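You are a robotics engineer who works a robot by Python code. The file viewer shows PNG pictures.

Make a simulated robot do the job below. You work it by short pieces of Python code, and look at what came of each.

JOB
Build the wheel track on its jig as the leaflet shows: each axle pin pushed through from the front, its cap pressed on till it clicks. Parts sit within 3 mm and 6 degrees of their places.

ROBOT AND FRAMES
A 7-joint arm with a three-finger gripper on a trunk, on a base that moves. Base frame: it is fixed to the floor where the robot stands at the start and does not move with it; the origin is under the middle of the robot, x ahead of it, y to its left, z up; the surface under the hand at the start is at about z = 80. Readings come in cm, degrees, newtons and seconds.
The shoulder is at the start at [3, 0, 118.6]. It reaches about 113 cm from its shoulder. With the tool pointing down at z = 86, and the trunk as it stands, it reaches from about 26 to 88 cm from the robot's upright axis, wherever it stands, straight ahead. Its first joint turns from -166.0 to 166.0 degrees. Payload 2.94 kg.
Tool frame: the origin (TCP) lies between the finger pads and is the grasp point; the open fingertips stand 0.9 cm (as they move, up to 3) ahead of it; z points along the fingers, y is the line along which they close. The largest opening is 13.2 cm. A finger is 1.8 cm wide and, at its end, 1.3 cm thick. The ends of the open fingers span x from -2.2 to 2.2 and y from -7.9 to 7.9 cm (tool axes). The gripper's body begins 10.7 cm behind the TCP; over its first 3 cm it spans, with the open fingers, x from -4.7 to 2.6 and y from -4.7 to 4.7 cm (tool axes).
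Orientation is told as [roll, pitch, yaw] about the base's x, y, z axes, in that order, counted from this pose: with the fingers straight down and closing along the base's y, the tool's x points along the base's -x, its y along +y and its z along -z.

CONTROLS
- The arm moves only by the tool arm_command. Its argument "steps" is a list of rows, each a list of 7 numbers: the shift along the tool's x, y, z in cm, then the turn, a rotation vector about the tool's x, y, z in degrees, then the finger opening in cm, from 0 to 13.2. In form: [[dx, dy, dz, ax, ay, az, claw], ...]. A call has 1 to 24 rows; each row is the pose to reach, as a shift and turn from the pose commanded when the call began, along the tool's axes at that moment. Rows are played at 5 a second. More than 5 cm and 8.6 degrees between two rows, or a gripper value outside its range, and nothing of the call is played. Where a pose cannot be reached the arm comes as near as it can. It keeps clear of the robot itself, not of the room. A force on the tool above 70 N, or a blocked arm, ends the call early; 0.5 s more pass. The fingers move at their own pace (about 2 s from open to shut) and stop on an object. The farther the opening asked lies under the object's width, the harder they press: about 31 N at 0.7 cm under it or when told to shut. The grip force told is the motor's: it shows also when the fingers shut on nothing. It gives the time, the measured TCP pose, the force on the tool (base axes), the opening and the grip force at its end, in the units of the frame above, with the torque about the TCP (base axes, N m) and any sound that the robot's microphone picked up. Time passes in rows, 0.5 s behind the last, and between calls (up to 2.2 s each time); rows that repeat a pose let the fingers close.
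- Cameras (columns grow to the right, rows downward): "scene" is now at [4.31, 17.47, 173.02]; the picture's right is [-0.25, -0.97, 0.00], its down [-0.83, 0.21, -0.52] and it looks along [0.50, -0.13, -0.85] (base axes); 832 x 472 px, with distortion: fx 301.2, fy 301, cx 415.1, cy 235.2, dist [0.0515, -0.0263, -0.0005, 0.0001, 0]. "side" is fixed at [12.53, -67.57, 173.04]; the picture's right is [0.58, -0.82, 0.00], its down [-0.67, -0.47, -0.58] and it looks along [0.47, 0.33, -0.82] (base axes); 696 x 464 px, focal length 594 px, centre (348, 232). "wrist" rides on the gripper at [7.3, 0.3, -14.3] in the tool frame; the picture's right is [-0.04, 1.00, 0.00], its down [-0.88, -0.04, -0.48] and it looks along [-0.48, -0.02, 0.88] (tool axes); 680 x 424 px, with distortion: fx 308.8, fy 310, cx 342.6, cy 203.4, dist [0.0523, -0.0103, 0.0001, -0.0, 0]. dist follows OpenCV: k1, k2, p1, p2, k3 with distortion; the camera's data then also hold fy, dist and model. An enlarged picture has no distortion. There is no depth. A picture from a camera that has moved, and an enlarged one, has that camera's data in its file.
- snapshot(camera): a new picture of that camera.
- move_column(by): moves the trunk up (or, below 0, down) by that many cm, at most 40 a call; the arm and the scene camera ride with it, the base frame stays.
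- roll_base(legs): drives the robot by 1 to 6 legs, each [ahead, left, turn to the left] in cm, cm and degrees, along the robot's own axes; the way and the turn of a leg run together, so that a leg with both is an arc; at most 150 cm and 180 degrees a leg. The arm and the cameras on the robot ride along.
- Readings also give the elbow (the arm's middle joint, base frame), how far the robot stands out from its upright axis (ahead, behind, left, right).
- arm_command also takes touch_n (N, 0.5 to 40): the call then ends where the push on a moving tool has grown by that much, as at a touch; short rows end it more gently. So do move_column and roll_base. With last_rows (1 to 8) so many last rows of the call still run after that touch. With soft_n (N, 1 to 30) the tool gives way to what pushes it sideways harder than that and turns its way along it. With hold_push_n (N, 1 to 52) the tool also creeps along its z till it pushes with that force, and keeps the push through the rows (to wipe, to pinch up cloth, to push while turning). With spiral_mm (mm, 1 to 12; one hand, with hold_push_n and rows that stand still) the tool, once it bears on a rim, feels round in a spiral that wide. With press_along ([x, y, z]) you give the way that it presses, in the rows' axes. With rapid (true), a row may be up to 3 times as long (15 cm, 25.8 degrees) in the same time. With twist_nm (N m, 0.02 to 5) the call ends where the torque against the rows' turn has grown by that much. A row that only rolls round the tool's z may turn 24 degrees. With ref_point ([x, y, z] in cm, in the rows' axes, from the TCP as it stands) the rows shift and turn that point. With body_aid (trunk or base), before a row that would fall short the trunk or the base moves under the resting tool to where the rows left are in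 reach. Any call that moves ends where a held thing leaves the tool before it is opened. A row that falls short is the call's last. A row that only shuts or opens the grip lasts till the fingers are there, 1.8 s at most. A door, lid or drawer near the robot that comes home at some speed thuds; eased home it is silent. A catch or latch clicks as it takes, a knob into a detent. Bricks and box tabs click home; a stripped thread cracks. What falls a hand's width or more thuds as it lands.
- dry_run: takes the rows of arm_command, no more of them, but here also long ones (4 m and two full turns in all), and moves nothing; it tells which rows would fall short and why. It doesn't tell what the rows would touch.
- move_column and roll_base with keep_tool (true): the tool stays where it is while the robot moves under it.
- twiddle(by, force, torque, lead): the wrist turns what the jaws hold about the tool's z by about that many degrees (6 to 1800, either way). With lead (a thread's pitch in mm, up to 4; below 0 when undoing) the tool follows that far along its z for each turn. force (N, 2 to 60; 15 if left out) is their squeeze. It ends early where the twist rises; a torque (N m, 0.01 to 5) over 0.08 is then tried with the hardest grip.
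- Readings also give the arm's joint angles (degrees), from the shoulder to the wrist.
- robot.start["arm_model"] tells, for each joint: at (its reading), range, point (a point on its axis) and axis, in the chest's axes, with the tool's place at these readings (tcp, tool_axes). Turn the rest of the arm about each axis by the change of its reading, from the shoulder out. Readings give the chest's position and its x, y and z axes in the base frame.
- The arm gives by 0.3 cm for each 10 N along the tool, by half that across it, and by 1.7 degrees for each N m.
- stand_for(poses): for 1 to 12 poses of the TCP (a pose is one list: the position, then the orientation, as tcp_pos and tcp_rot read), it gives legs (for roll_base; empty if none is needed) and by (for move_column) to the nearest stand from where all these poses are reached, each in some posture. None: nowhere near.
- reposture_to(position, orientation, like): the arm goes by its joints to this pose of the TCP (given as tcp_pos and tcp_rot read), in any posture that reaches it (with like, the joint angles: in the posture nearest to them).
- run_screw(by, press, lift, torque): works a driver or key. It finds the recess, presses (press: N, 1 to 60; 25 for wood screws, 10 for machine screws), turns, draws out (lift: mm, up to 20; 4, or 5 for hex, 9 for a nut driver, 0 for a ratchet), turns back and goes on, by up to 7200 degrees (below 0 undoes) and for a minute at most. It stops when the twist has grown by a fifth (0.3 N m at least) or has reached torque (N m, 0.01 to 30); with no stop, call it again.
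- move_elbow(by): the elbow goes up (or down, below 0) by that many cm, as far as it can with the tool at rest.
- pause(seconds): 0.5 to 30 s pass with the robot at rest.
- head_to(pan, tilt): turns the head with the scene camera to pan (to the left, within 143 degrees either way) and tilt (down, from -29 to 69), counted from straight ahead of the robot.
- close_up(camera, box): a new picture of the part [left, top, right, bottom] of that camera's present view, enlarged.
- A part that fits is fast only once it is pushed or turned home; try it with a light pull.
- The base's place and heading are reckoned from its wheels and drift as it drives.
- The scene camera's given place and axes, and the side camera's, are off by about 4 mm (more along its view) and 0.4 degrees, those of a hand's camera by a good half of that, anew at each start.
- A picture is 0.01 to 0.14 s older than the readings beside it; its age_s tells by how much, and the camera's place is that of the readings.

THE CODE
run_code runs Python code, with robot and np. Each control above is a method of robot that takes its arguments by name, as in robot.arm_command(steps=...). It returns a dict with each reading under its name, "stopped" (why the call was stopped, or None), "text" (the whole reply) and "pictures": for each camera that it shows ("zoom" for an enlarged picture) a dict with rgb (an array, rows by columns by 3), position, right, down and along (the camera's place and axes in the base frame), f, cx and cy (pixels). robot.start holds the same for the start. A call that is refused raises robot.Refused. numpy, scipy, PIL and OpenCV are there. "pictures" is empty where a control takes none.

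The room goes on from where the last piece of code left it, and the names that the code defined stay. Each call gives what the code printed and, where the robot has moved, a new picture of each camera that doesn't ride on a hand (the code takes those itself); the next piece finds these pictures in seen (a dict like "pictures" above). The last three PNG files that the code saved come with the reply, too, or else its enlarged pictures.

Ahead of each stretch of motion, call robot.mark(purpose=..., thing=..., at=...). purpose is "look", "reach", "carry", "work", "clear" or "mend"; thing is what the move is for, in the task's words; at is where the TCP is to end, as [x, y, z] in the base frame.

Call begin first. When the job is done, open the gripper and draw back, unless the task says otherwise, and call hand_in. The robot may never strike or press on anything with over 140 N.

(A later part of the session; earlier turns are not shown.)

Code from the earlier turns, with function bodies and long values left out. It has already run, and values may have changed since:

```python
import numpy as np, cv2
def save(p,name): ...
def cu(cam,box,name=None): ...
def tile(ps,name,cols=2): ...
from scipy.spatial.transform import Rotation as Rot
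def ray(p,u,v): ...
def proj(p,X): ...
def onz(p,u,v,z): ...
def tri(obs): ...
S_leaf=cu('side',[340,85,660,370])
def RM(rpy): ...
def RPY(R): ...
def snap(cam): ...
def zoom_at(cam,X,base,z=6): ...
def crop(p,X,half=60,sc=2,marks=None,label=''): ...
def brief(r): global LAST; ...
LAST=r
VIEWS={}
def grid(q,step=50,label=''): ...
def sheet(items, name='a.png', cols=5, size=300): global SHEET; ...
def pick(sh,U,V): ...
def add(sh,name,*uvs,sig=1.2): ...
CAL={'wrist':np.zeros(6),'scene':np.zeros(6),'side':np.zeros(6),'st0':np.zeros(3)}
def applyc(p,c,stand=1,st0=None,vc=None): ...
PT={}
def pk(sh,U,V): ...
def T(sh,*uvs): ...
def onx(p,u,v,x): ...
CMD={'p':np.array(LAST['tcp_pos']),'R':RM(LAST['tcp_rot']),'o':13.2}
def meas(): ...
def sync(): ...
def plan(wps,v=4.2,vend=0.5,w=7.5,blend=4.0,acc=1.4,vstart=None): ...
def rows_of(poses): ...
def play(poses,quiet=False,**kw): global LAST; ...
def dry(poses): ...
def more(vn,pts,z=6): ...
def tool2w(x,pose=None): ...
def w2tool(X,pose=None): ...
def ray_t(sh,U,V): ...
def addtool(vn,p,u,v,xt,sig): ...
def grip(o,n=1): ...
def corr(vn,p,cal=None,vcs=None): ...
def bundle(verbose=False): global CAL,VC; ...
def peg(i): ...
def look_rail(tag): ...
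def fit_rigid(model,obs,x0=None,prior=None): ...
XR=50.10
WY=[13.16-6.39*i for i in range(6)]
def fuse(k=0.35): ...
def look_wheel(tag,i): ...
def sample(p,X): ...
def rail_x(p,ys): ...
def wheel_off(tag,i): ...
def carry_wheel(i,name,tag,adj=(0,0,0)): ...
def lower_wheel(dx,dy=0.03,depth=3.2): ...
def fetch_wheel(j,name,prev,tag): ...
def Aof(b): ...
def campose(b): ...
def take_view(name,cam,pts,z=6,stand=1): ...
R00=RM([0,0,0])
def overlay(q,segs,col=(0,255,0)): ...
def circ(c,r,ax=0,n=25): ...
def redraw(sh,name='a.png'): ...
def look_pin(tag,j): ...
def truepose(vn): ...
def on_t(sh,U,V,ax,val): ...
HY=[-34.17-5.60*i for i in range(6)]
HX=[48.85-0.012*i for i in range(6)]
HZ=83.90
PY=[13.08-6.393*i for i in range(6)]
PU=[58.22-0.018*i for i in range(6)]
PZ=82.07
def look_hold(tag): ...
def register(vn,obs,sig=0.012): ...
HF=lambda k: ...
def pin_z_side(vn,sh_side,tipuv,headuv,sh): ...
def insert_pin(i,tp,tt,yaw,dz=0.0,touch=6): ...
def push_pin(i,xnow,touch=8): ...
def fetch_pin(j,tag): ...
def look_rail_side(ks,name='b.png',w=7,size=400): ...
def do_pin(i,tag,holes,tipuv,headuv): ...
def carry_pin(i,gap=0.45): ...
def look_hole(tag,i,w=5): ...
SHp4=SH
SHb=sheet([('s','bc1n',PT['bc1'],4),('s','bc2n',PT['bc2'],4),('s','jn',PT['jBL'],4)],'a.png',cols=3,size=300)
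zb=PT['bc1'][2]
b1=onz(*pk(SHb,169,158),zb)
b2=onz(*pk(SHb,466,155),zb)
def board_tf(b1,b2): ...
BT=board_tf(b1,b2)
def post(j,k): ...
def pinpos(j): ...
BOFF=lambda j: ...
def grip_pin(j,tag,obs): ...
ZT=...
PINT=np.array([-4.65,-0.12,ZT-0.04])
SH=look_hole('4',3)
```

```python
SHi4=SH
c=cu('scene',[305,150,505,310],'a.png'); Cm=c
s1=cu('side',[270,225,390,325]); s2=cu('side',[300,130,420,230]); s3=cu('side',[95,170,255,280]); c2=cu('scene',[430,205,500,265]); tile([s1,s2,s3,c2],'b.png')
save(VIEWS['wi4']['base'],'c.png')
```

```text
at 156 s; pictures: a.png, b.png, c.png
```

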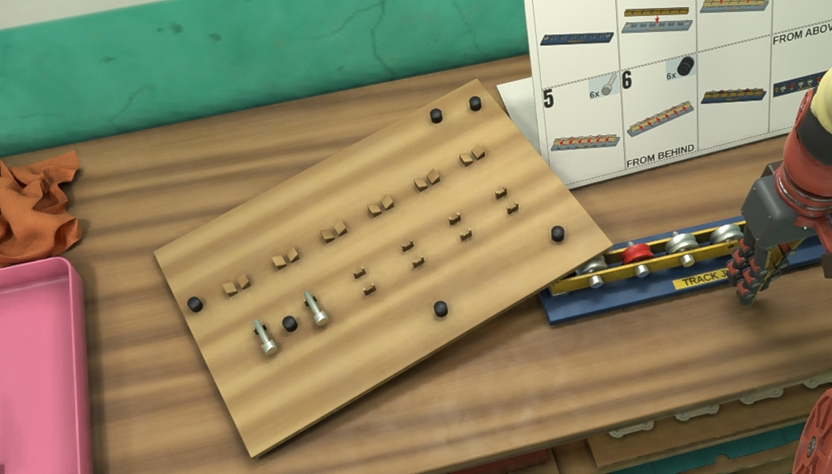

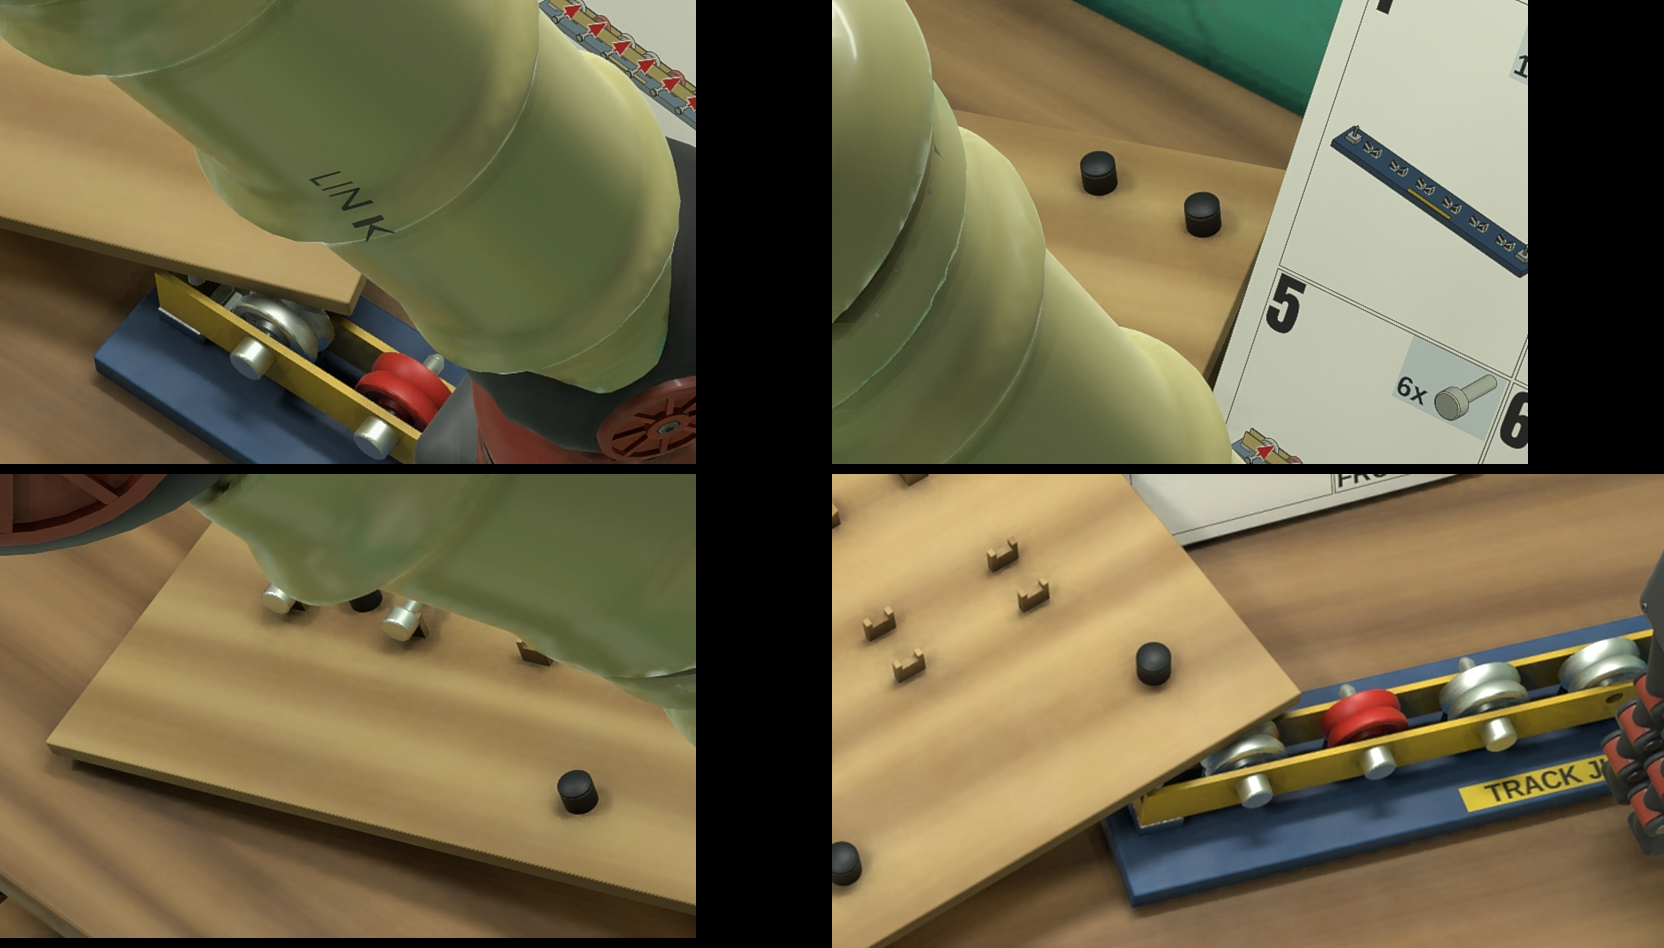

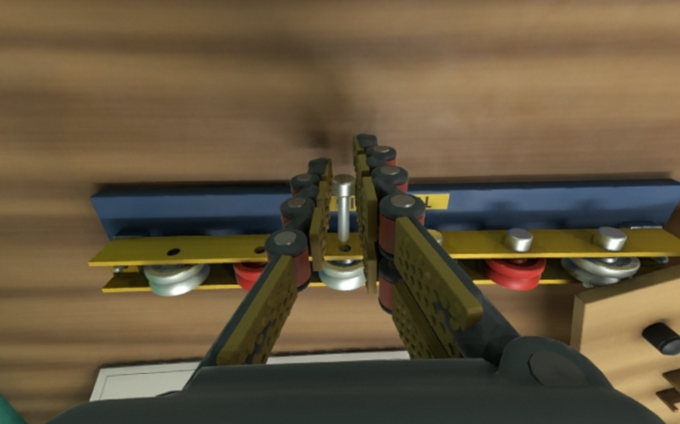

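```python
SH=SHi4
tp=register('wi4',[(HF(3),(SH,248.5,418)),(HF(5),(SH,771,259.5))]); zt=PINT[2]
print('pin 2 head face',onx(*pk(SH,1272,171),HX[1]-0.94),HF(1))
tt=on_t(SH,240,386,2,zt); hh=on_t(SH,243.5,76,2,zt); ax=tp[1]@(tt-hh)
yaw=-np.degrees(np.arctan2(ax[1],ax[0])); print('true',tp[0],'true-cmd',tp[0]-CMD['p'],'tip',tt,'head',hh,'len',np.linalg.norm(ax).round(2),'yaw',round(yaw,1))
assert abs(yaw)<4 and 4.4<np.linalg.norm(ax)<4.75
r=insert_pin(3,tp,tt,yaw,touch=5); assert not r['stopped']
r=push_pin(3,HX[3]-2.37)
```

```text
reg [-0.13 -0.12  0.07  0.04 -0.   -0.11] res 0.9
pin 2 head face [ 47.9  -39.81  83.81] [ 48.84 -39.77  83.9 ]
true [ 43.64 -50.99  86.19] true-cmd [-0.07 -0.11 -0.07] tip [-4.65 -0.22  2.36] head [-0.19  0.02  2.36] len 4.47 yaw 1.6
shift [-0.   -0.02  0.05] travel 2.803742148136706
t 158.4 pos [46.42, -50.94, 86.16] rot [0.3, -0.2, 2.8] F [-1.1, -2.9, 1.0] T [-0.07, -0.03, -0.09] op 1.39 gf 28.8 | None ["joints allow a turn about the tool's z of: [200.0, -130.0]"]
   n 9 err [-0.1  -0.04 -0.15] [ 0.31 -0.18 -0.11] J [33.5, 18.1, 40.8, 93.0, 0.7, 27.9, -36.7]
t 162.6 pos [45.72, -52.48, 85.7] rot [0.5, 0.2, 0.4] F [-5.7, -0.7, 1.2] T [-0.01, 0.12, 0.03] op 2.23 gf 0.0 | None ["joints allow a turn about the tool's z of: [200.0, -130.0]"]
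   n 14 err [-0.38  0.12 -0.16] [0.5 0.2 0.4] J [35.2, 19.4, 40.7, 91.8, 0.7, 28.4, -36.1]
head face at 47.92 home 47.874
at 163 s; pictures: scene, side
```

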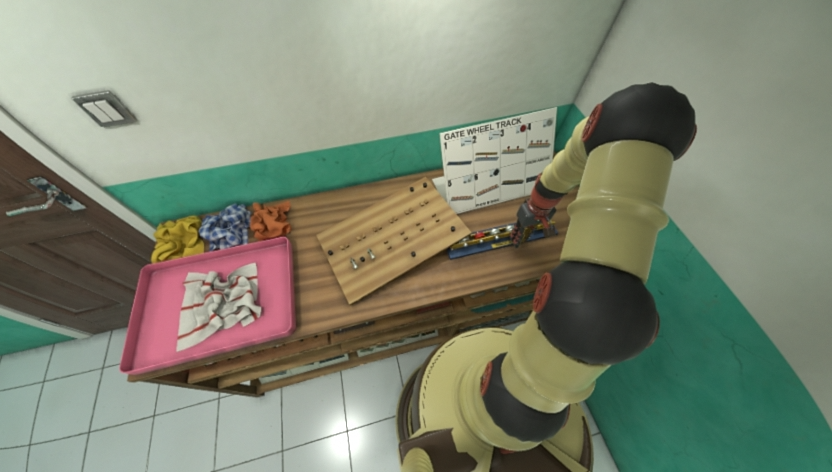

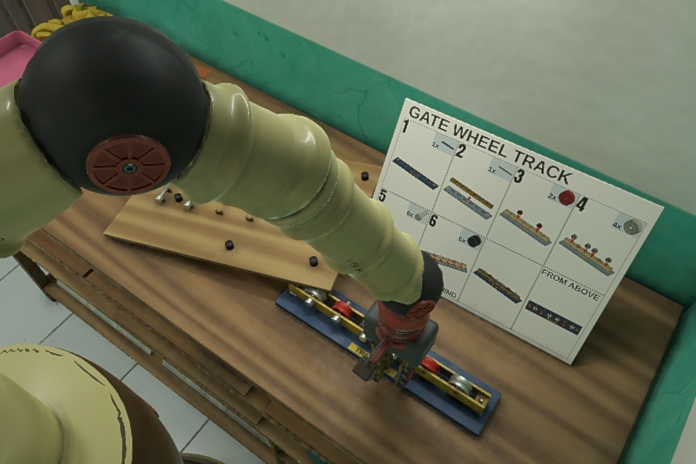

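```python
Cc=applyc(Cm,CAL['scene']); ss=[applyc(s,CAL['side']) for s in (s1,s2,s3)]
BM={k:PT[k].copy() for k in ('bc1','bc2','bc3','bc4')}; BM.update({k:PT['cap%s_top'%k].copy() for k in 'ABCDEF'})
ob=[('bc1',(Cc,613,245)),('bc2',(Cc,477,78)),('bc3',(Cc,251,455)),('bc4',(Cc,154,252)),('bc1',(ss[0],349,303)),('bc3',(ss[2],47,270))]
xb,BT=fit_rigid(BM,ob,np.array([-3,-8,2,0,0,17.]),np.array([50,50,50.]))
print(xb)
for k in BM: print(k,BT(BM[k]),proj(Cc,BT(BM[k]))[0])
for j in (2,3): print('cradle',j,BT([67.6,WY[j]-0.1,81.3]),proj(Cc,BT([67.6,WY[j]-0.1,81.3])))
# wedge shape from the earlier picture
more('s',{'lfR':[66,-74,80.5]})
Sl=applyc(cu('side',[350,85,680,380],'a.png'),CAL['side'])
Cw=cu('scene',[360,195,410,235],'b.png')
```

```text
res [-0.  -0.9 -0.4  0.3  0.3  2.1  0.4 -0.6 -0.1  0.2  0.3 -0.6 -0.1  0.   0.3]
[-3.33 -7.81  3.22 -6.71  1.17 15.82]
bc1 [ 51.   -36.77  86.81] [612.96 244.14]
bc2 [ 79.77 -28.78  85.74] [476.58  78.27]
bc3 [38.61  7.1  81.65] [251.32 457.07]
bc4 [67.42 14.99 80.59] [154.42 251.39]
A [ 48.21 -15.46  85.72] [436.56 312.15]
B [ 52.95 -30.79  87.52] [557.89 237.95]
C [ 74.41 -27.86  87.09] [481.22 103.76]
D [ 74.74 -23.04  86.51] [443.25 112.39]
E [51.76  0.95 83.75] [286.02 325.96]
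F [56.05 10.54 82.59] [197.7  316.78]
cradle 2 [62.62 -6.51 83.74] [[333.65 231.92]]
cradle 3 [ 64.37 -12.62  84.46] [[380.49 205.85]]
at 163 s; pictures: a.png, b.png
```

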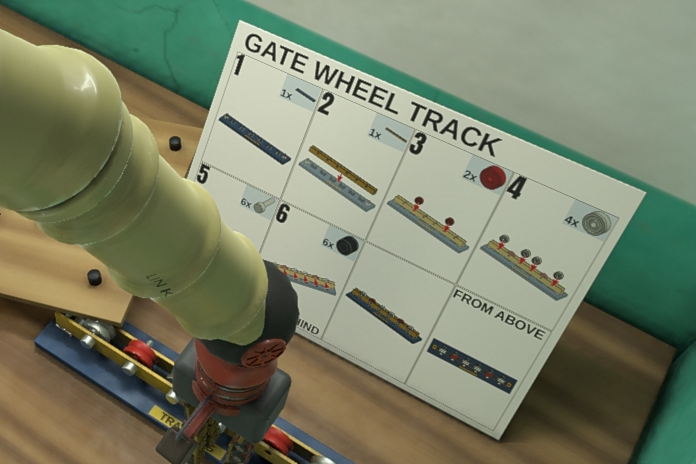

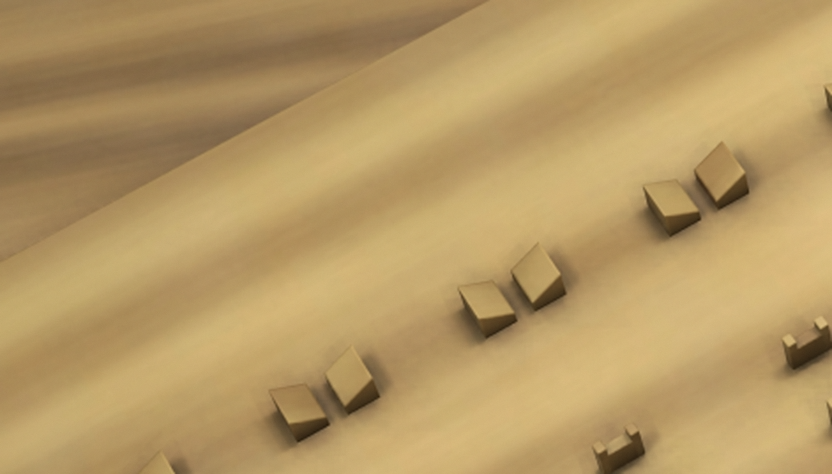

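```python
Cwc=applyc(Cw,CAL['scene']); QB=Rot.from_rotvec(np.radians(xb[3:])).as_matrix(); OB=BT([0,0,0])
def inb(u,v,ax,val):
    o,d=ray(Cwc,u,v); o=QB.T@(o-OB); d=QB.T@d; return o+d*(val-o[ax])/d[ax]
for nm,uv in (('c2 left wedge front-left bottom',(297,442)),('c2 right wedge front-right bottom',(380,397)),('c3 L',(485,338)),('c3 R',(566,293)),('c4 L',(670,236)),('c4 R',(749,191))): print(nm,inb(*uv,2,80.73))
xf=inb(485,338,2,80.73); print('top front',inb(477,320,0,xf[0]),'top back',inb(458,286,1,xf[1]),inb(564,275,0,xf[0]))
A=onz(Sl,499,440,80.2); print('leaflet bottom right',A,'was',onz(corr('s',S_leaf),478,452,80.2),'left',onz(Cc,570,189,80.2),'was',onz(corr('s',S_leaf),130,267,80.2))
print(CMD['p'],LAST['tcp_pos'])
```

```text
c2 left wedge front-left bottom [67.01  1.65 80.73]
c2 right wedge front-right bottom [66.97 -1.15 80.73]
c3 L [66.98 -4.76 80.73]
c3 R [66.97 -7.56 80.73]
c4 L [ 66.94 -11.18  80.73]
c4 R [ 66.97 -13.98  80.73]
top front [66.98 -4.71 81.79] top back [68.14 -4.76 82.14] [66.98 -7.67 81.63]
leaflet bottom right [ 65.46 -75.32  80.2 ] was [ 64.98 -74.    80.2 ] left [ 63.69 -36.72  80.2 ] was [ 63.09 -31.98  80.2 ]
[ 46.1  -52.6   85.86] [45.72, -52.48, 85.7]
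at 163 s; pictures: none, as the robot has not moved
```

```python
GB=np.array([67.6,-2.95,80.73+0.25+2.0]); Rg=QB@R00; g=BT(GB); n=QB[:,2]; print(g,RPY(Rg))
CMD['p']=CMD['p']+[-0.05,0,-0.05]
p0=CMD['p'].copy()
robot.mark(purpose='mend',thing='parts board',at=list(g))
ps=plan([(p0+[-1.5,0,0.6],R00,2.3),(p0+[-1.5,2,8],R00,3.0),(np.array([52,-26,96]),RM([-2,0,8]),9.0),(g+7*n,Rg,10.9),(g+0.25*n,Rg,10.9)],v=4.6,vend=0.4,acc=1.2,blend=3)
dry(ps); r=play(ps)
V=take_view('wb1','wrist',{'L':tool2w([0,4.8,2]),'R':tool2w([0,-4.8,2])},z=4); save(V['base'],'b.png'); print(V['pos'],RPY(V['R']))
more('s',{'L':tool2w([0,4.8,2]),'R':tool2w([0,-4.8,2]),'h':[XR,HY[3],HZ]})
SH=sheet([('wb1','R',tool2w([0,-4.8,2]),6),('wb1','L',tool2w([0,4.8,2]),6),('s','R',tool2w([0,-4.8,2]),7),('s','L',tool2w([0,4.8,2]),7)],'a.png',cols=4,size=400)
```

```text
[63.51 -9.4  85.77] [-6.47  2.07 15.72]
18 every row is in reach
t 167.3 pos [63.45, -9.32, 86.23] rot [-6.4, 2.0, 15.8] F [0.2, 0.9, -0.5] T [0.03, -0.03, -0.03] op 10.93 gf 0.1 | None ["joints allow a turn about the tool's z of: [160.0, -180.0]"]
   n 18 err [-0.06  0.05  0.21] [ 0.08 -0.05  0.08] J [-15.1, 30.8, 34.3, 77.3, -10.3, 39.6, 7.4]
[63.52 -9.24 86.13] [-6.64  1.99 15.71]
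at 167 s; pictures: scene, side, b.png, a.png
```

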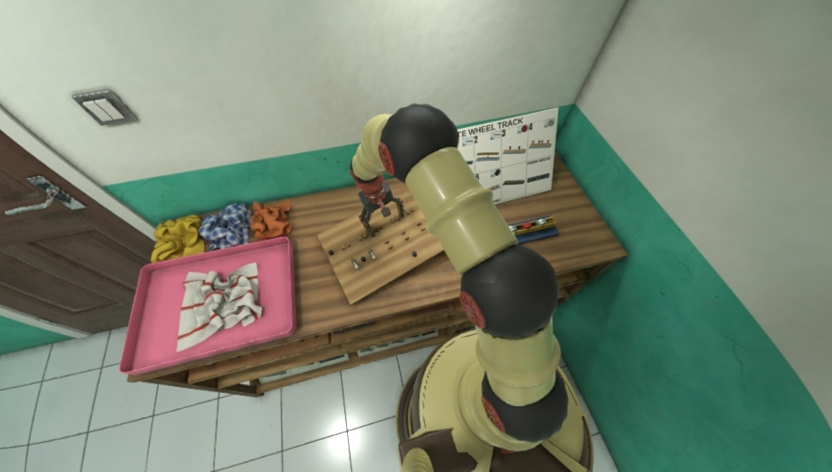

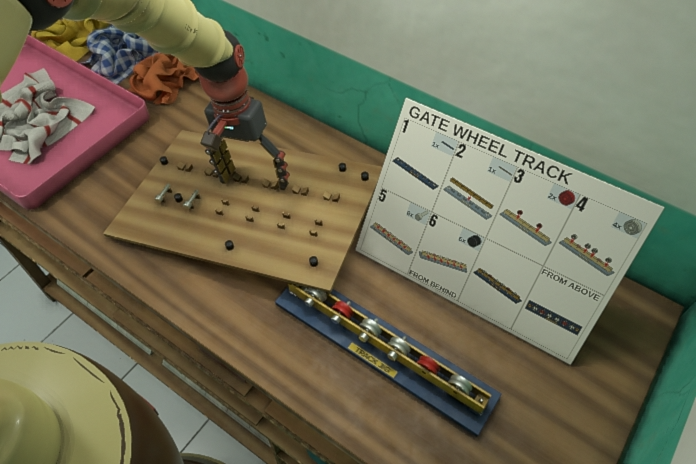

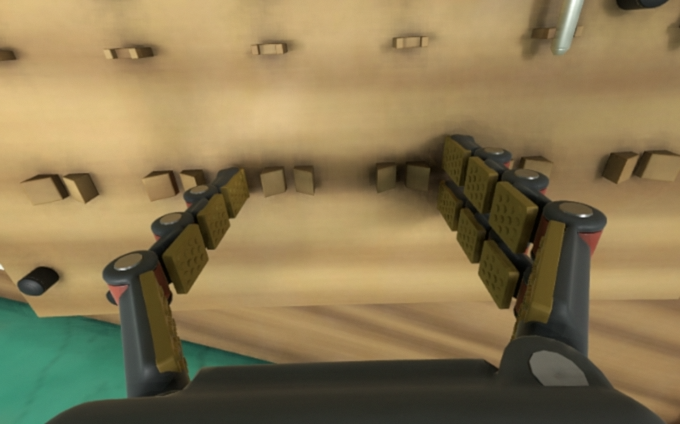

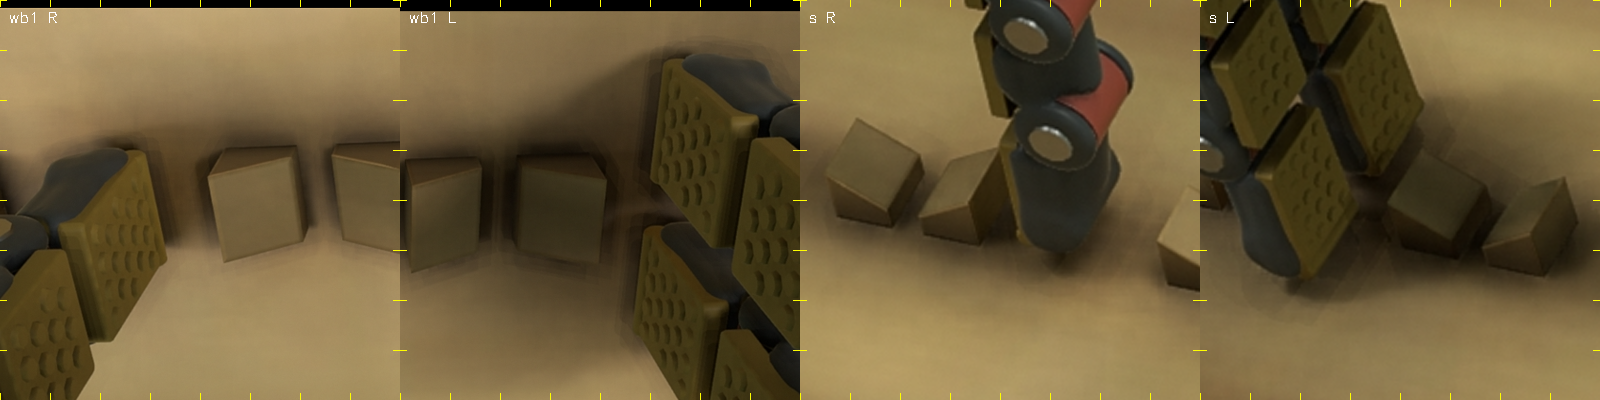

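```python
for z in (2.3,2.6,2.9): print(z,on_t(SH,222,148,2,z),on_t(SH,594,155,2,z))
for z in (1.1,1.4,1.7): print('top',z,on_t(SH,208,175,2,z),on_t(SH,607,180,2,z),on_t(SH,224,262,2,z),on_t(SH,599,263,2,z))
print('tips',on_t(SH,141,151,0,0.9),on_t(SH,167,262,0,-0.9),on_t(SH,665,60,0,2.2),on_t(SH,646,228,0,-0.4))
```

```text
2.3 [ 0.76 -4.5   2.3 ] [0.66 4.7  2.3 ]
2.6 [ 0.64 -4.58  2.6 ] [0.55 4.79 2.6 ]
2.9 [ 0.52 -4.67  2.9 ] [0.43 4.87 2.9 ]
top 1.1 [ 0.83 -4.42  1.1 ] [0.75 4.59 1.1 ] [-0.55 -4.42  1.1 ] [-0.55  4.59  1.1 ]
top 1.4 [ 0.71 -4.51  1.4 ] [0.63 4.68 1.4 ] [-0.7  -4.51  1.4 ] [-0.71  4.68  1.4 ]
top 1.7 [ 0.58 -4.6   1.7 ] [0.5  4.76 1.7 ] [-0.85 -4.6   1.7 ] [-0.86  4.76  1.7 ]
tips [ 0.9  -5.59  1.96] [-0.9  -5.53  1.87] [2.2  5.49 1.93] [-0.4   5.49  1.91]
at 167 s; pictures: none, as the robot has not moved
```

```python
q=CMD['p']+Rg@[0,0.1,0]
r=play([(q,Rg,10.9),(q,Rg,8.0),(q,Rg,8.0)])
assert 8.9<r['opening']<9.5
ps=[(q+[0,dy,z],Rg,8.0) for dy,z in ((0.03,0.15),(0.1,0.4),(0.25,0.65),(0.4,0.8),(0.4,0.8),(0.4,0.8))]
r=play(ps,touch_n=12)
V=take_view('wb2','wrist',{},z=4); save(V['base'],'b.png')
a=cu('side',[270,225,390,325]); b=cu('side',[95,110,255,280]); tile([a,b],'a.png')
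```

```text
t 168.7 pos [63.41, -9.28, 86.1] rot [-6.3, 2.1, 15.7] F [-0.8, 2.6, 2.3] T [0.19, 0.08, 0.05] op 9.23 gf 31.1 | None ['mean force: [0.18, 2.17, 2.33]', "joints allow a turn about the tool's z of: [160.0, -180.0]"]
   n 3 err [-0.07 -0.01  0.09] [ 0.15  0.07 -0.02] J [-15.1, 31.0, 34.2, 77.2, -10.0, 39.8, 7.1]
t 170.4 pos [63.32, -8.94, 86.92] rot [-6.7, 1.6, 15.7] F [0.1, -0.1, -7.5] T [-0.21, -0.27, -0.01] op 9.23 gf 30.4 | None ['mean force: [-0.37, -0.23, -7.63]', "joints allow a turn about the tool's z of: [160.0, -180.0]"]
   n 6 err [-0.16 -0.07  0.11] [-0.1  -0.52 -0.01] J [-15.6, 29.9, 34.3, 77.8, -10.5, 39.7, 8.1]
at 170 s; pictures: scene, side, b.png, a.png
```

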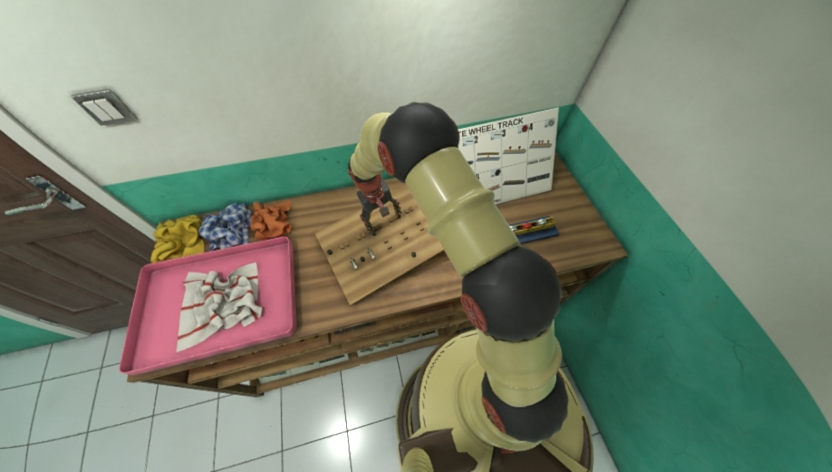

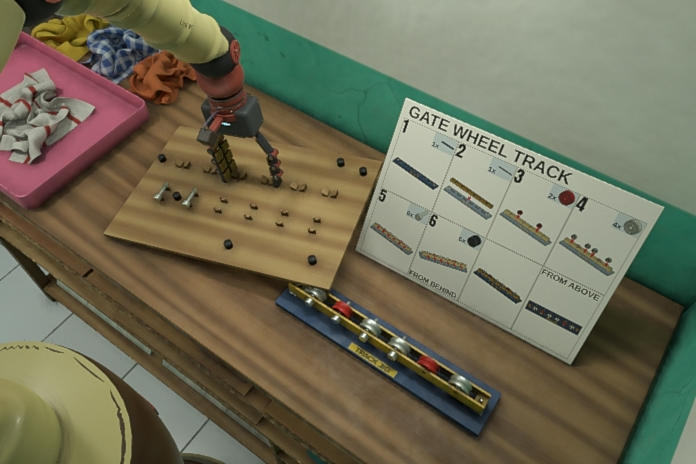

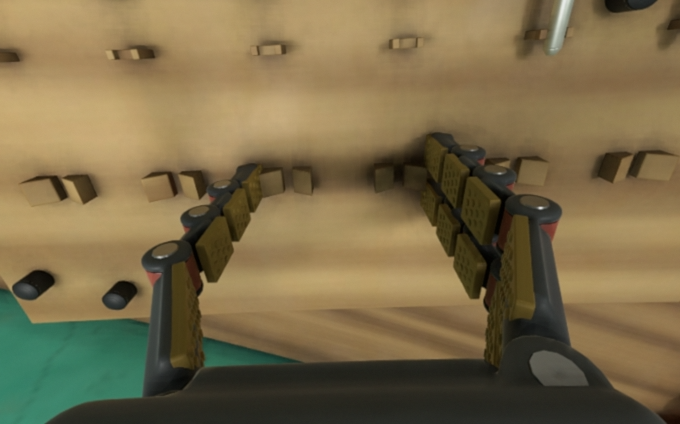

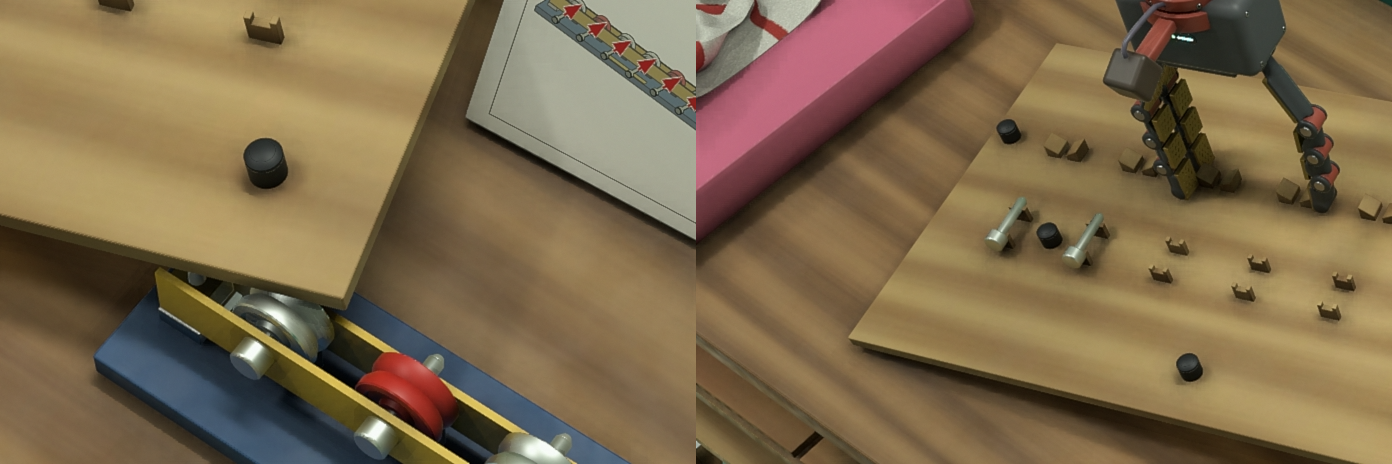

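```python
p0=CMD['p'].copy()
robot.mark(purpose='mend',thing='parts board',at=[67.6,-2.85,83.2])
Ra=RM([-8.4,2.0,15.0]); Rb=RM([-8.2,1.5,0.0]); Rc_=RM([0,1.0,0])
ps=plan([(p0+[0.15,0.5,0.1],Ra,8.0),(np.array([67.6,-2.85,86.85]),Rb,8.0),(np.array([67.6,-2.85,83.75]),Rc_,8.0)],v=0.95,w=1.6,vend=0.15,acc=0.25,blend=1.2,vstart=0.2)
print(len(ps))
r=play(ps)
q=CMD['p'].copy()
r=play([(q+[0,0,-z],RM([0,1.0-z*1.4,0]),8.0) for z in (0.12,0.25,0.38,0.5,0.6,0.7)],touch_n=8)
save(cu('scene',[280,150,480,310]),'a.png')
```

```text
20
t 174.9 pos [67.42, -2.89, 84.0] rot [-0.4, 0.8, -0.1] F [0.2, -1.1, -5.8] T [0.4, -0.03, -0.08] op 9.23 gf 30.7 | None ["joints allow a turn about the tool's z of: [150.0, -190.0]"]
   n 20 err [-0.18 -0.04  0.25] [-0.4  -0.2  -0.09] J [-16.9, 39.0, 31.5, 68.1, 0.0, 41.8, 17.1]
t 176.7 pos [67.48, -2.71, 83.59] rot [-0.4, -0.5, 0.1] F [-0.3, -0.1, -6.4] T [0.37, 0.13, 0.11] op 9.23 gf 30.4 | stopped in row 6: the force on the tool changed by as much as was asked; the commanded pose now lies on the row's line, as far along as the tool got ["joints allow a turn about the tool's z of: [150.0, -190.0]", "stopped in row 6: the force on the tool changed by as much as was asked; the commanded pose now lies on the row's line, as far along as the tool got"]
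   n 6 err [-0.12  0.14  0.54] [-0.4  -0.52  0.1 ] J [-17.2, 38.8, 32.0, 68.6, -0.8, 40.0, 17.8]
at 177 s; pictures: scene, side, a.png
```

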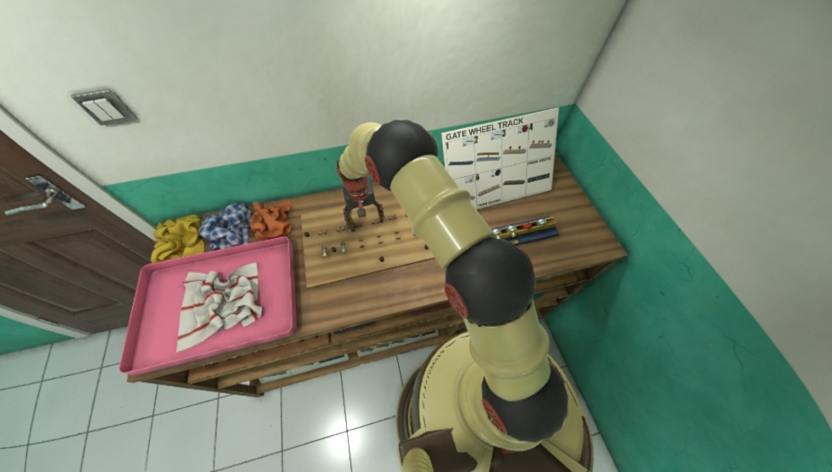

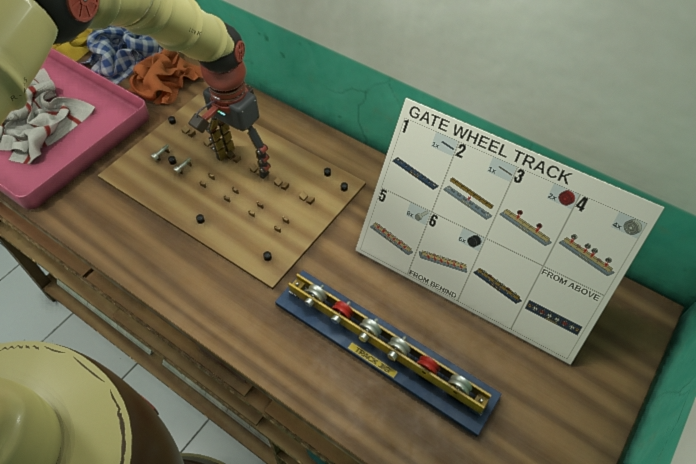

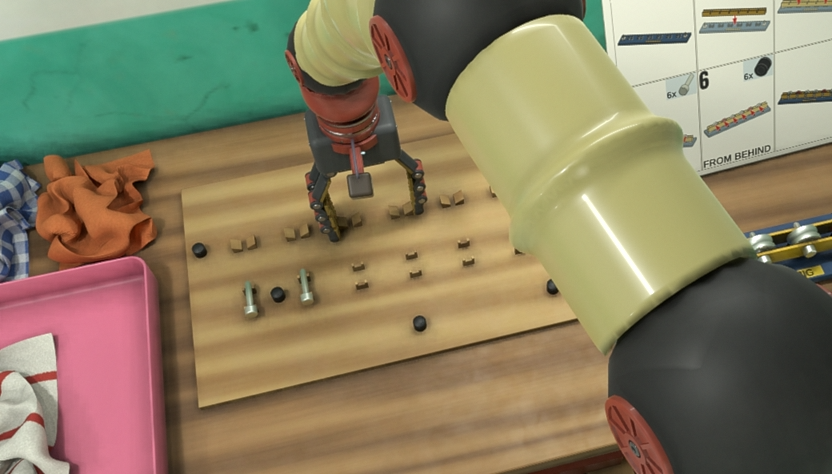

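```python
CMD['p']=np.array([67.47,-2.78,83.5]); CMD['R']=RM([-0.1,0.0,0.0])
q=CMD['p']+[0,0,-0.15]
r=play([(q,R00,8.0),(q,R00,10.6)])
def board_sheet():
    more('s',{k+'n':PT[k] for k in ('bc1','bc2','bc3')}); more('s',{'cap'+k:PT['cap%s_top'%k] for k in 'ABCDEF'}); more('s',{'pn%d'%i:[59.4,PY[i],82.2] for i in (0,1)})
    return sheet([('s',k+'n',PT[k],4) for k in ('bc1','bc2','bc3')]+[('s','cap'+k,PT['cap%s_top'%k],5) for k in 'ABCDEF']+[('s','pn%d'%i,[59.4,PY[i],82.2],6) for i in (0,1)],'a.png',cols=4,size=300)
SHb=board_sheet()
```

```text
t 177.8 pos [67.48, -2.72, 83.26] rot [-0.1, 0.0, 0.0] F [-0.1, 0.1, 0.3] T [0.02, 0.01, -0.01] op 10.54 gf 0.0 | None ["joints allow a turn about the tool's z of: [150.0, -190.0]"]
   n 2 err [ 0.01  0.06 -0.09] [-0.1  0.   0. ] J [-16.9, 39.3, 31.9, 68.1, 0.1, 40.3, 16.9]
at 178 s; pictures: scene, side, a.png
```

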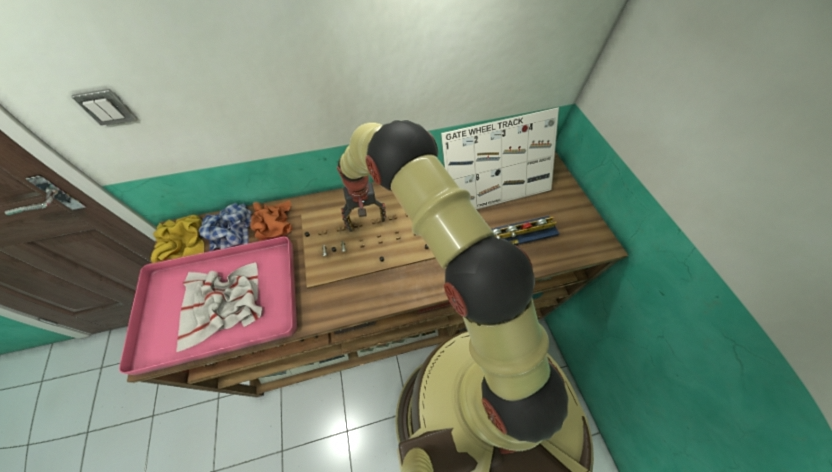

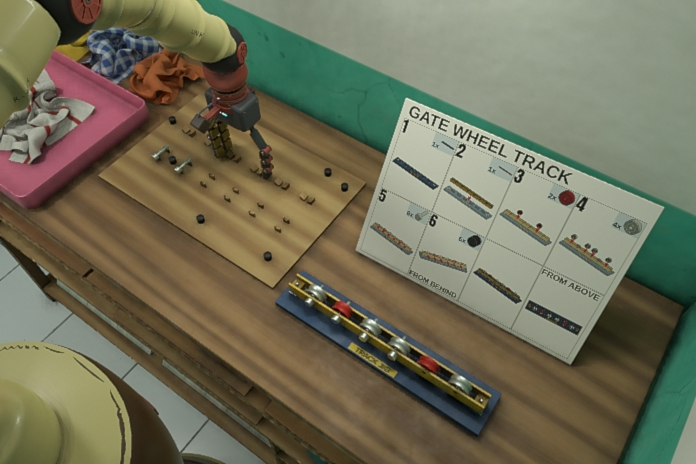

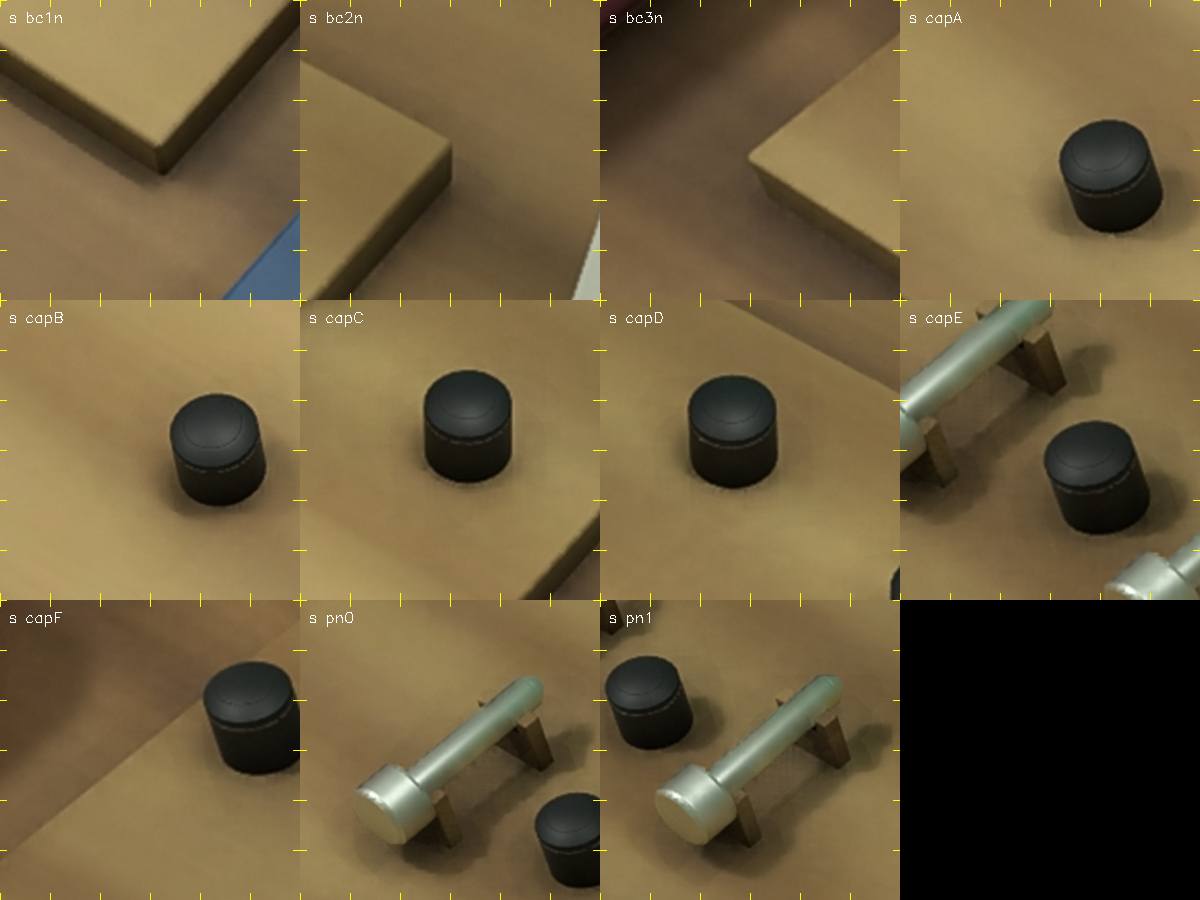

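```python
b1=onz(*pk(SHb,159,147),zb); b2=onz(*pk(SHb,451,145),zb); b3=onz(*pk(SHb,748,157),zb); print(b1-PT['bc1'],b2-PT['bc2'],b3-PT['bc3'])
BT=board_tf(b1,b2); print(BT(PT['bc3'])-b3)
CZ=82.15
CAP={k:onz(*pk(SHb,*uv),CZ) for k,uv in zip('ABCDEF',((1103,150),(213,425),(468,399),(732,404),(1087,451),(247,689)))}; print(CAP)
print('pin end faces',onz(*pk(SHb,381,820),PZ),onz(*pk(SHb,680,821),PZ),pinpos(0),pinpos(1))
RP=RM([0,0,1.4])
def fetch_pin(j,tag,wps):
    g=pinpos(j)+[-1.02,-0.01,2.42]
    robot.mark(purpose='reach',thing='axle pin',at=list(g))
    ps=plan(wps+[(g+[0,0,5],RP,2.05),(g,RP,2.05)],v=4.0,vend=0.4,acc=1.1,blend=3)
    r=play(ps); assert not r['stopped']
    X=np.array([PU[j]+1.2,PY[j],PZ]); V=take_view('wp'+tag,'wrist',{'pin':X},z=3.5); print('cam pose',V['pos'],RPY(V['R']))
    nb=[j+2,j+3]
    more('wp'+tag,{'n%d'%k:[59.7,PY[k],PZ] for k in nb},z=5)
    return sheet([('wp'+tag,'pin',X,6)]+[('wp'+tag,'n%d'%k,[59.7,PY[k],PZ],5) for k in nb if 'n%d'%k in V['pics']],'a.png',cols=3,size=500)
CMD['p']=np.array([67.48,-2.75,83.3]); p0=CMD['p'].copy()
SH=fetch_pin(1,'5',[(p0+[0,0,3],R00,10.6),(p0+[-3,3,7.5],R00,4)])
```

```text
[ 0.11 -0.07  0.  ] [0.08 0.04 0.  ] [-0.1  -0.07  0.  ]
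board turn 0.2013940906341748
[ 0.03  0.01 -0.  ]
{'A': array([51.76, -5.28, 82.15]), 'B': array([ 52.58, -21.24,  82.15]), 'C': array([ 74.12, -23.32,  82.15]), 'D': array([ 75.33, -18.29,  82.15]), 'E': array([59.51,  9.85, 82.15]), 'F': array([67.91, 18.2 , 82.15])}
pin end faces [57.34 12.95 82.07] [57.31  6.61 82.07] [58.18 13.05 82.07] [58.18  6.66 82.07]
t 180.3 pos [57.19, 6.62, 84.44] rot [0.2, 0.0, 1.5] F [0.4, 0.1, -0.6] T [-0.01, 0.04, -0.04] op 2.06 gf 0.0 | None ["joints allow a turn about the tool's z of: [140.0, -190.0]"]
   n 10 err [ 0.03 -0.03 -0.05] [0.2  0.01 0.1 ] J [-28.0, 30.4, 36.2, 77.9, 0.5, 35.1, 26.3]
cam pose [57.45  6.54 84.45] [0.16 0.05 1.4 ]
at 180 s; pictures: scene, side, a.png
```

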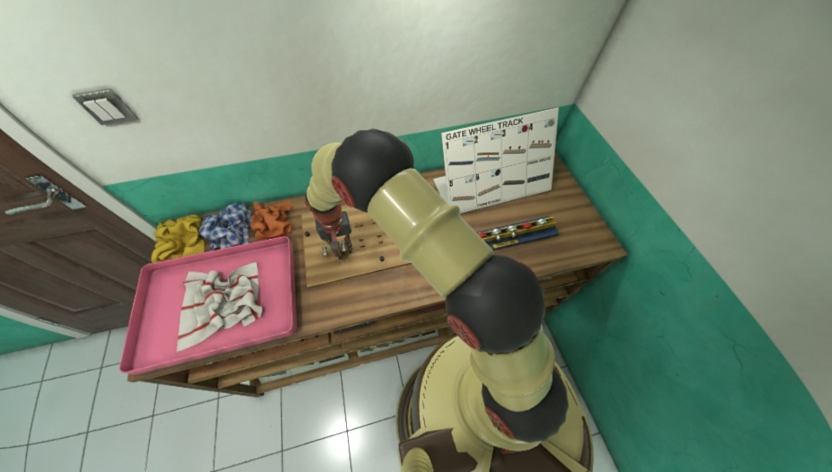

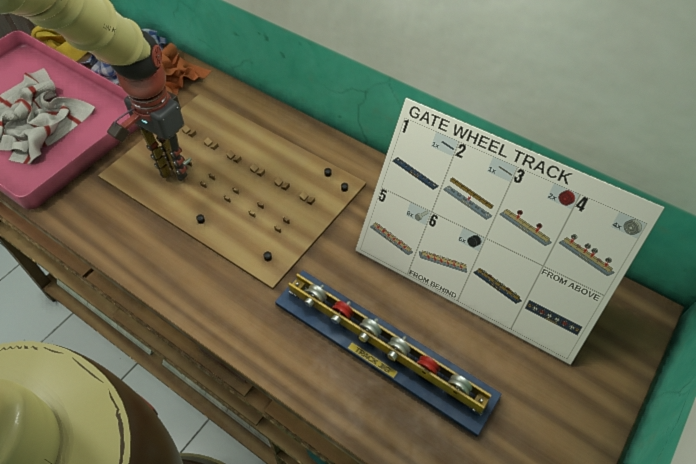

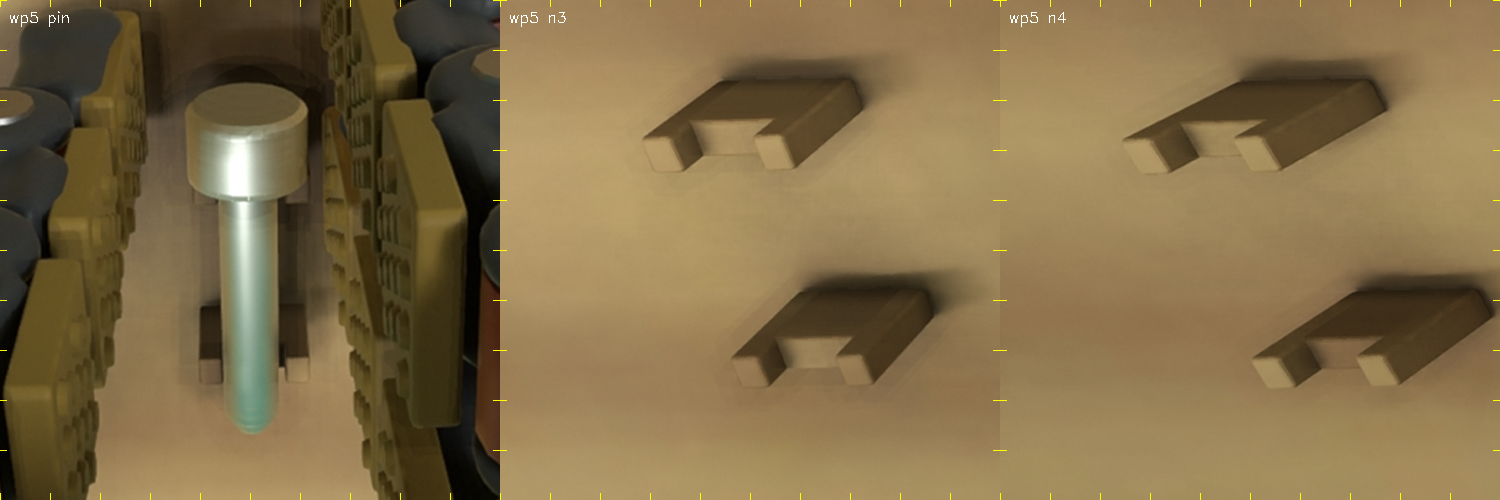

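```python
def grip_pin(j,tag,obs):
    tp=register('wp'+tag,[(post(jj,k),(SH,u,v)) for jj,k,u,v in obs])
    want=pinpos(j)+[-0.98,-0.02,2.42]; d=want-tp[0]; print('true',tp[0],RPY(tp[1]),'d',d,'true-cmd',tp[0]-CMD['p'])
    d[2]=0 if abs(d[2])<0.08 else d[2]; d[0]=0 if abs(d[0])<0.06 else d[0]; d[1]=0 if abs(d[1])<0.03 else d[1]
    q=CMD['p']+d
    r=play(([(q,RP,CMD['o'])] if np.any(d) else [])+[(q,RP,1.05)])
    assert 1.25<r['opening']<1.5
    CMD['p']=tp[0]+d; q=CMD['p'].copy()
    robot.mark(purpose='carry',thing='axle pin',at=list(q+[0,0,1.1]))
    r=play([(q+[0,0,z],RP,1.05) for z in (0.15,0.4,0.75,1.1)],touch_n=2.5)
    return q[2]-PZ
ZT=grip_pin(1,'5',[(1,'BR',211,372),(1,'BL',298,371),(3,'BR',752,371),(3,'BL',855,369),(3,'FR',664,155),(3,'FL',775,152),(4,'BR',1274,372),(4,'BL',1378,370),(4,'FR',1146,157),(4,'FL',1258,153)]); print(ZT)
SHh=look_hold('5')
```

```text
reg [-0.19 -0.06  0.04  0.02  0.03 -0.03] res 1.4
true [57.26  6.48 84.49] [0.19 0.08 1.38] d [-0.06  0.16 -0.  ] true-cmd [ 0.1  -0.17  0.  ]
t 181.5 pos [57.07, 6.74, 84.44] rot [0.2, 0.1, 1.5] F [0.1, 0.5, -0.3] T [-0.04, 0.02, 0.05] op 1.4 gf 9.1 | None ["joints allow a turn about the tool's z of: [140.0, -190.0]"]
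   n 2 err [-0.09 -0.07 -0.05] [0.2  0.11 0.1 ] J [-28.2, 30.6, 36.1, 77.8, 0.6, 35.3, 26.4]
t 182.2 pos [57.08, 6.74, 84.44] rot [0.2, 0.3, 1.4] F [-0.2, 0.1, 0.3] T [0.0, 0.0, 0.03] op 1.4 gf 9.2 | stopped in row 1: the force on the tool changed by as much as was asked; the commanded pose now lies on the row's line, as far along as the tool got ["joints allow a turn about the tool's z of: [140.0, -190.0]", "stopped in row 1: the force on the tool changed by as much as was asked; the commanded pose now lies on the row's line, as far along as the tool got"]
   n 4 err [-0.18  0.1  -1.15] [ 0.19  0.3  -0.  ] J [-28.2, 30.6, 36.0, 77.7, 0.6, 35.4, 26.4]
2.422119663057245
at 182 s; pictures: scene, side, b.png
```

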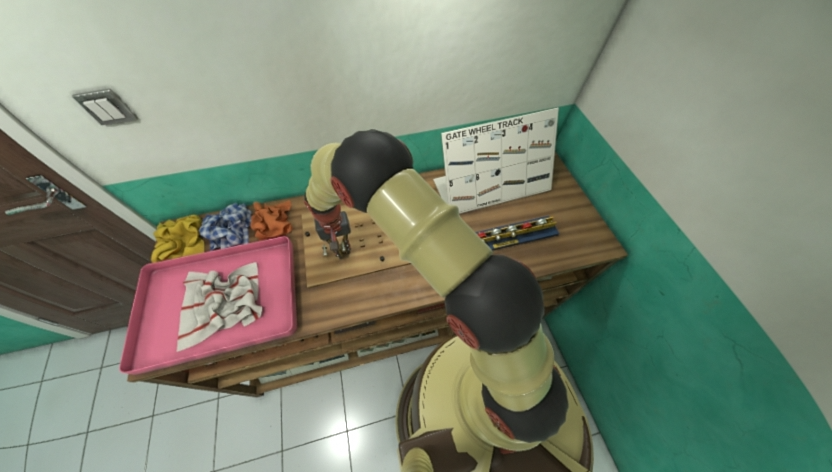

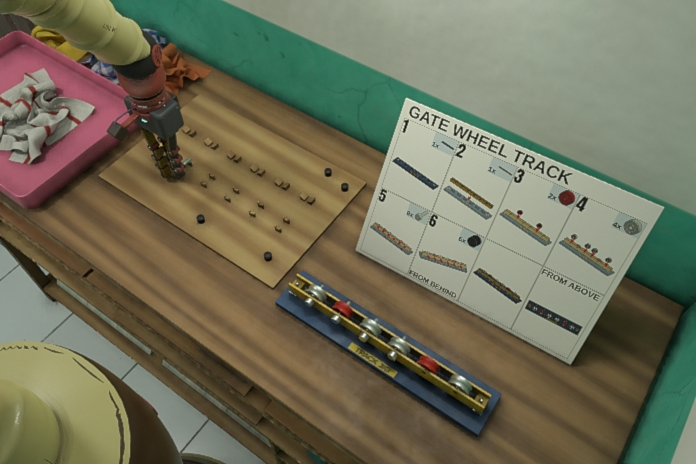

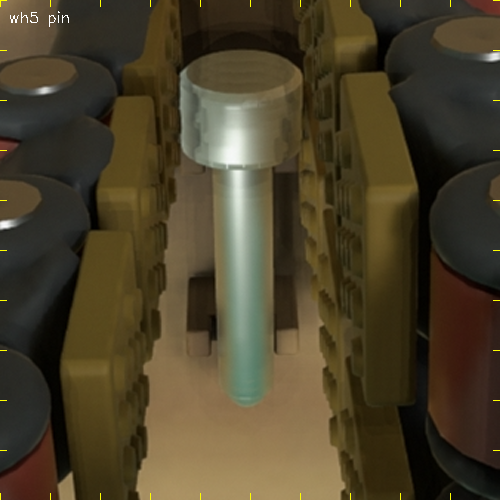

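```python
CMD['p']=np.array([57.26,6.64,84.49]); CMD['R']=RP; q0=CMD['p'].copy()
r=play([(q0+[0,0,z],RP,1.05) for z in (0.08,0.16,0.25,0.25,0.25)])
SHh=look_hold('5b')
```

```text
t 183.2 pos [57.12, 6.76, 84.83] rot [0.2, 0.3, 1.4] F [-0.5, 1.0, 0.2] T [0.04, 0.01, 0.02] op 1.4 gf 9.0 | None ['mean force: [-0.25, 0.89, -0.52]', "joints allow a turn about the tool's z of: [140.0, -190.0]"]
   n 5 err [-0.14  0.12  0.09] [ 0.19  0.3  -0.  ] J [-28.2, 30.4, 36.0, 77.9, 0.6, 35.6, 26.3]
at 183 s; pictures: scene, side, b.png
```

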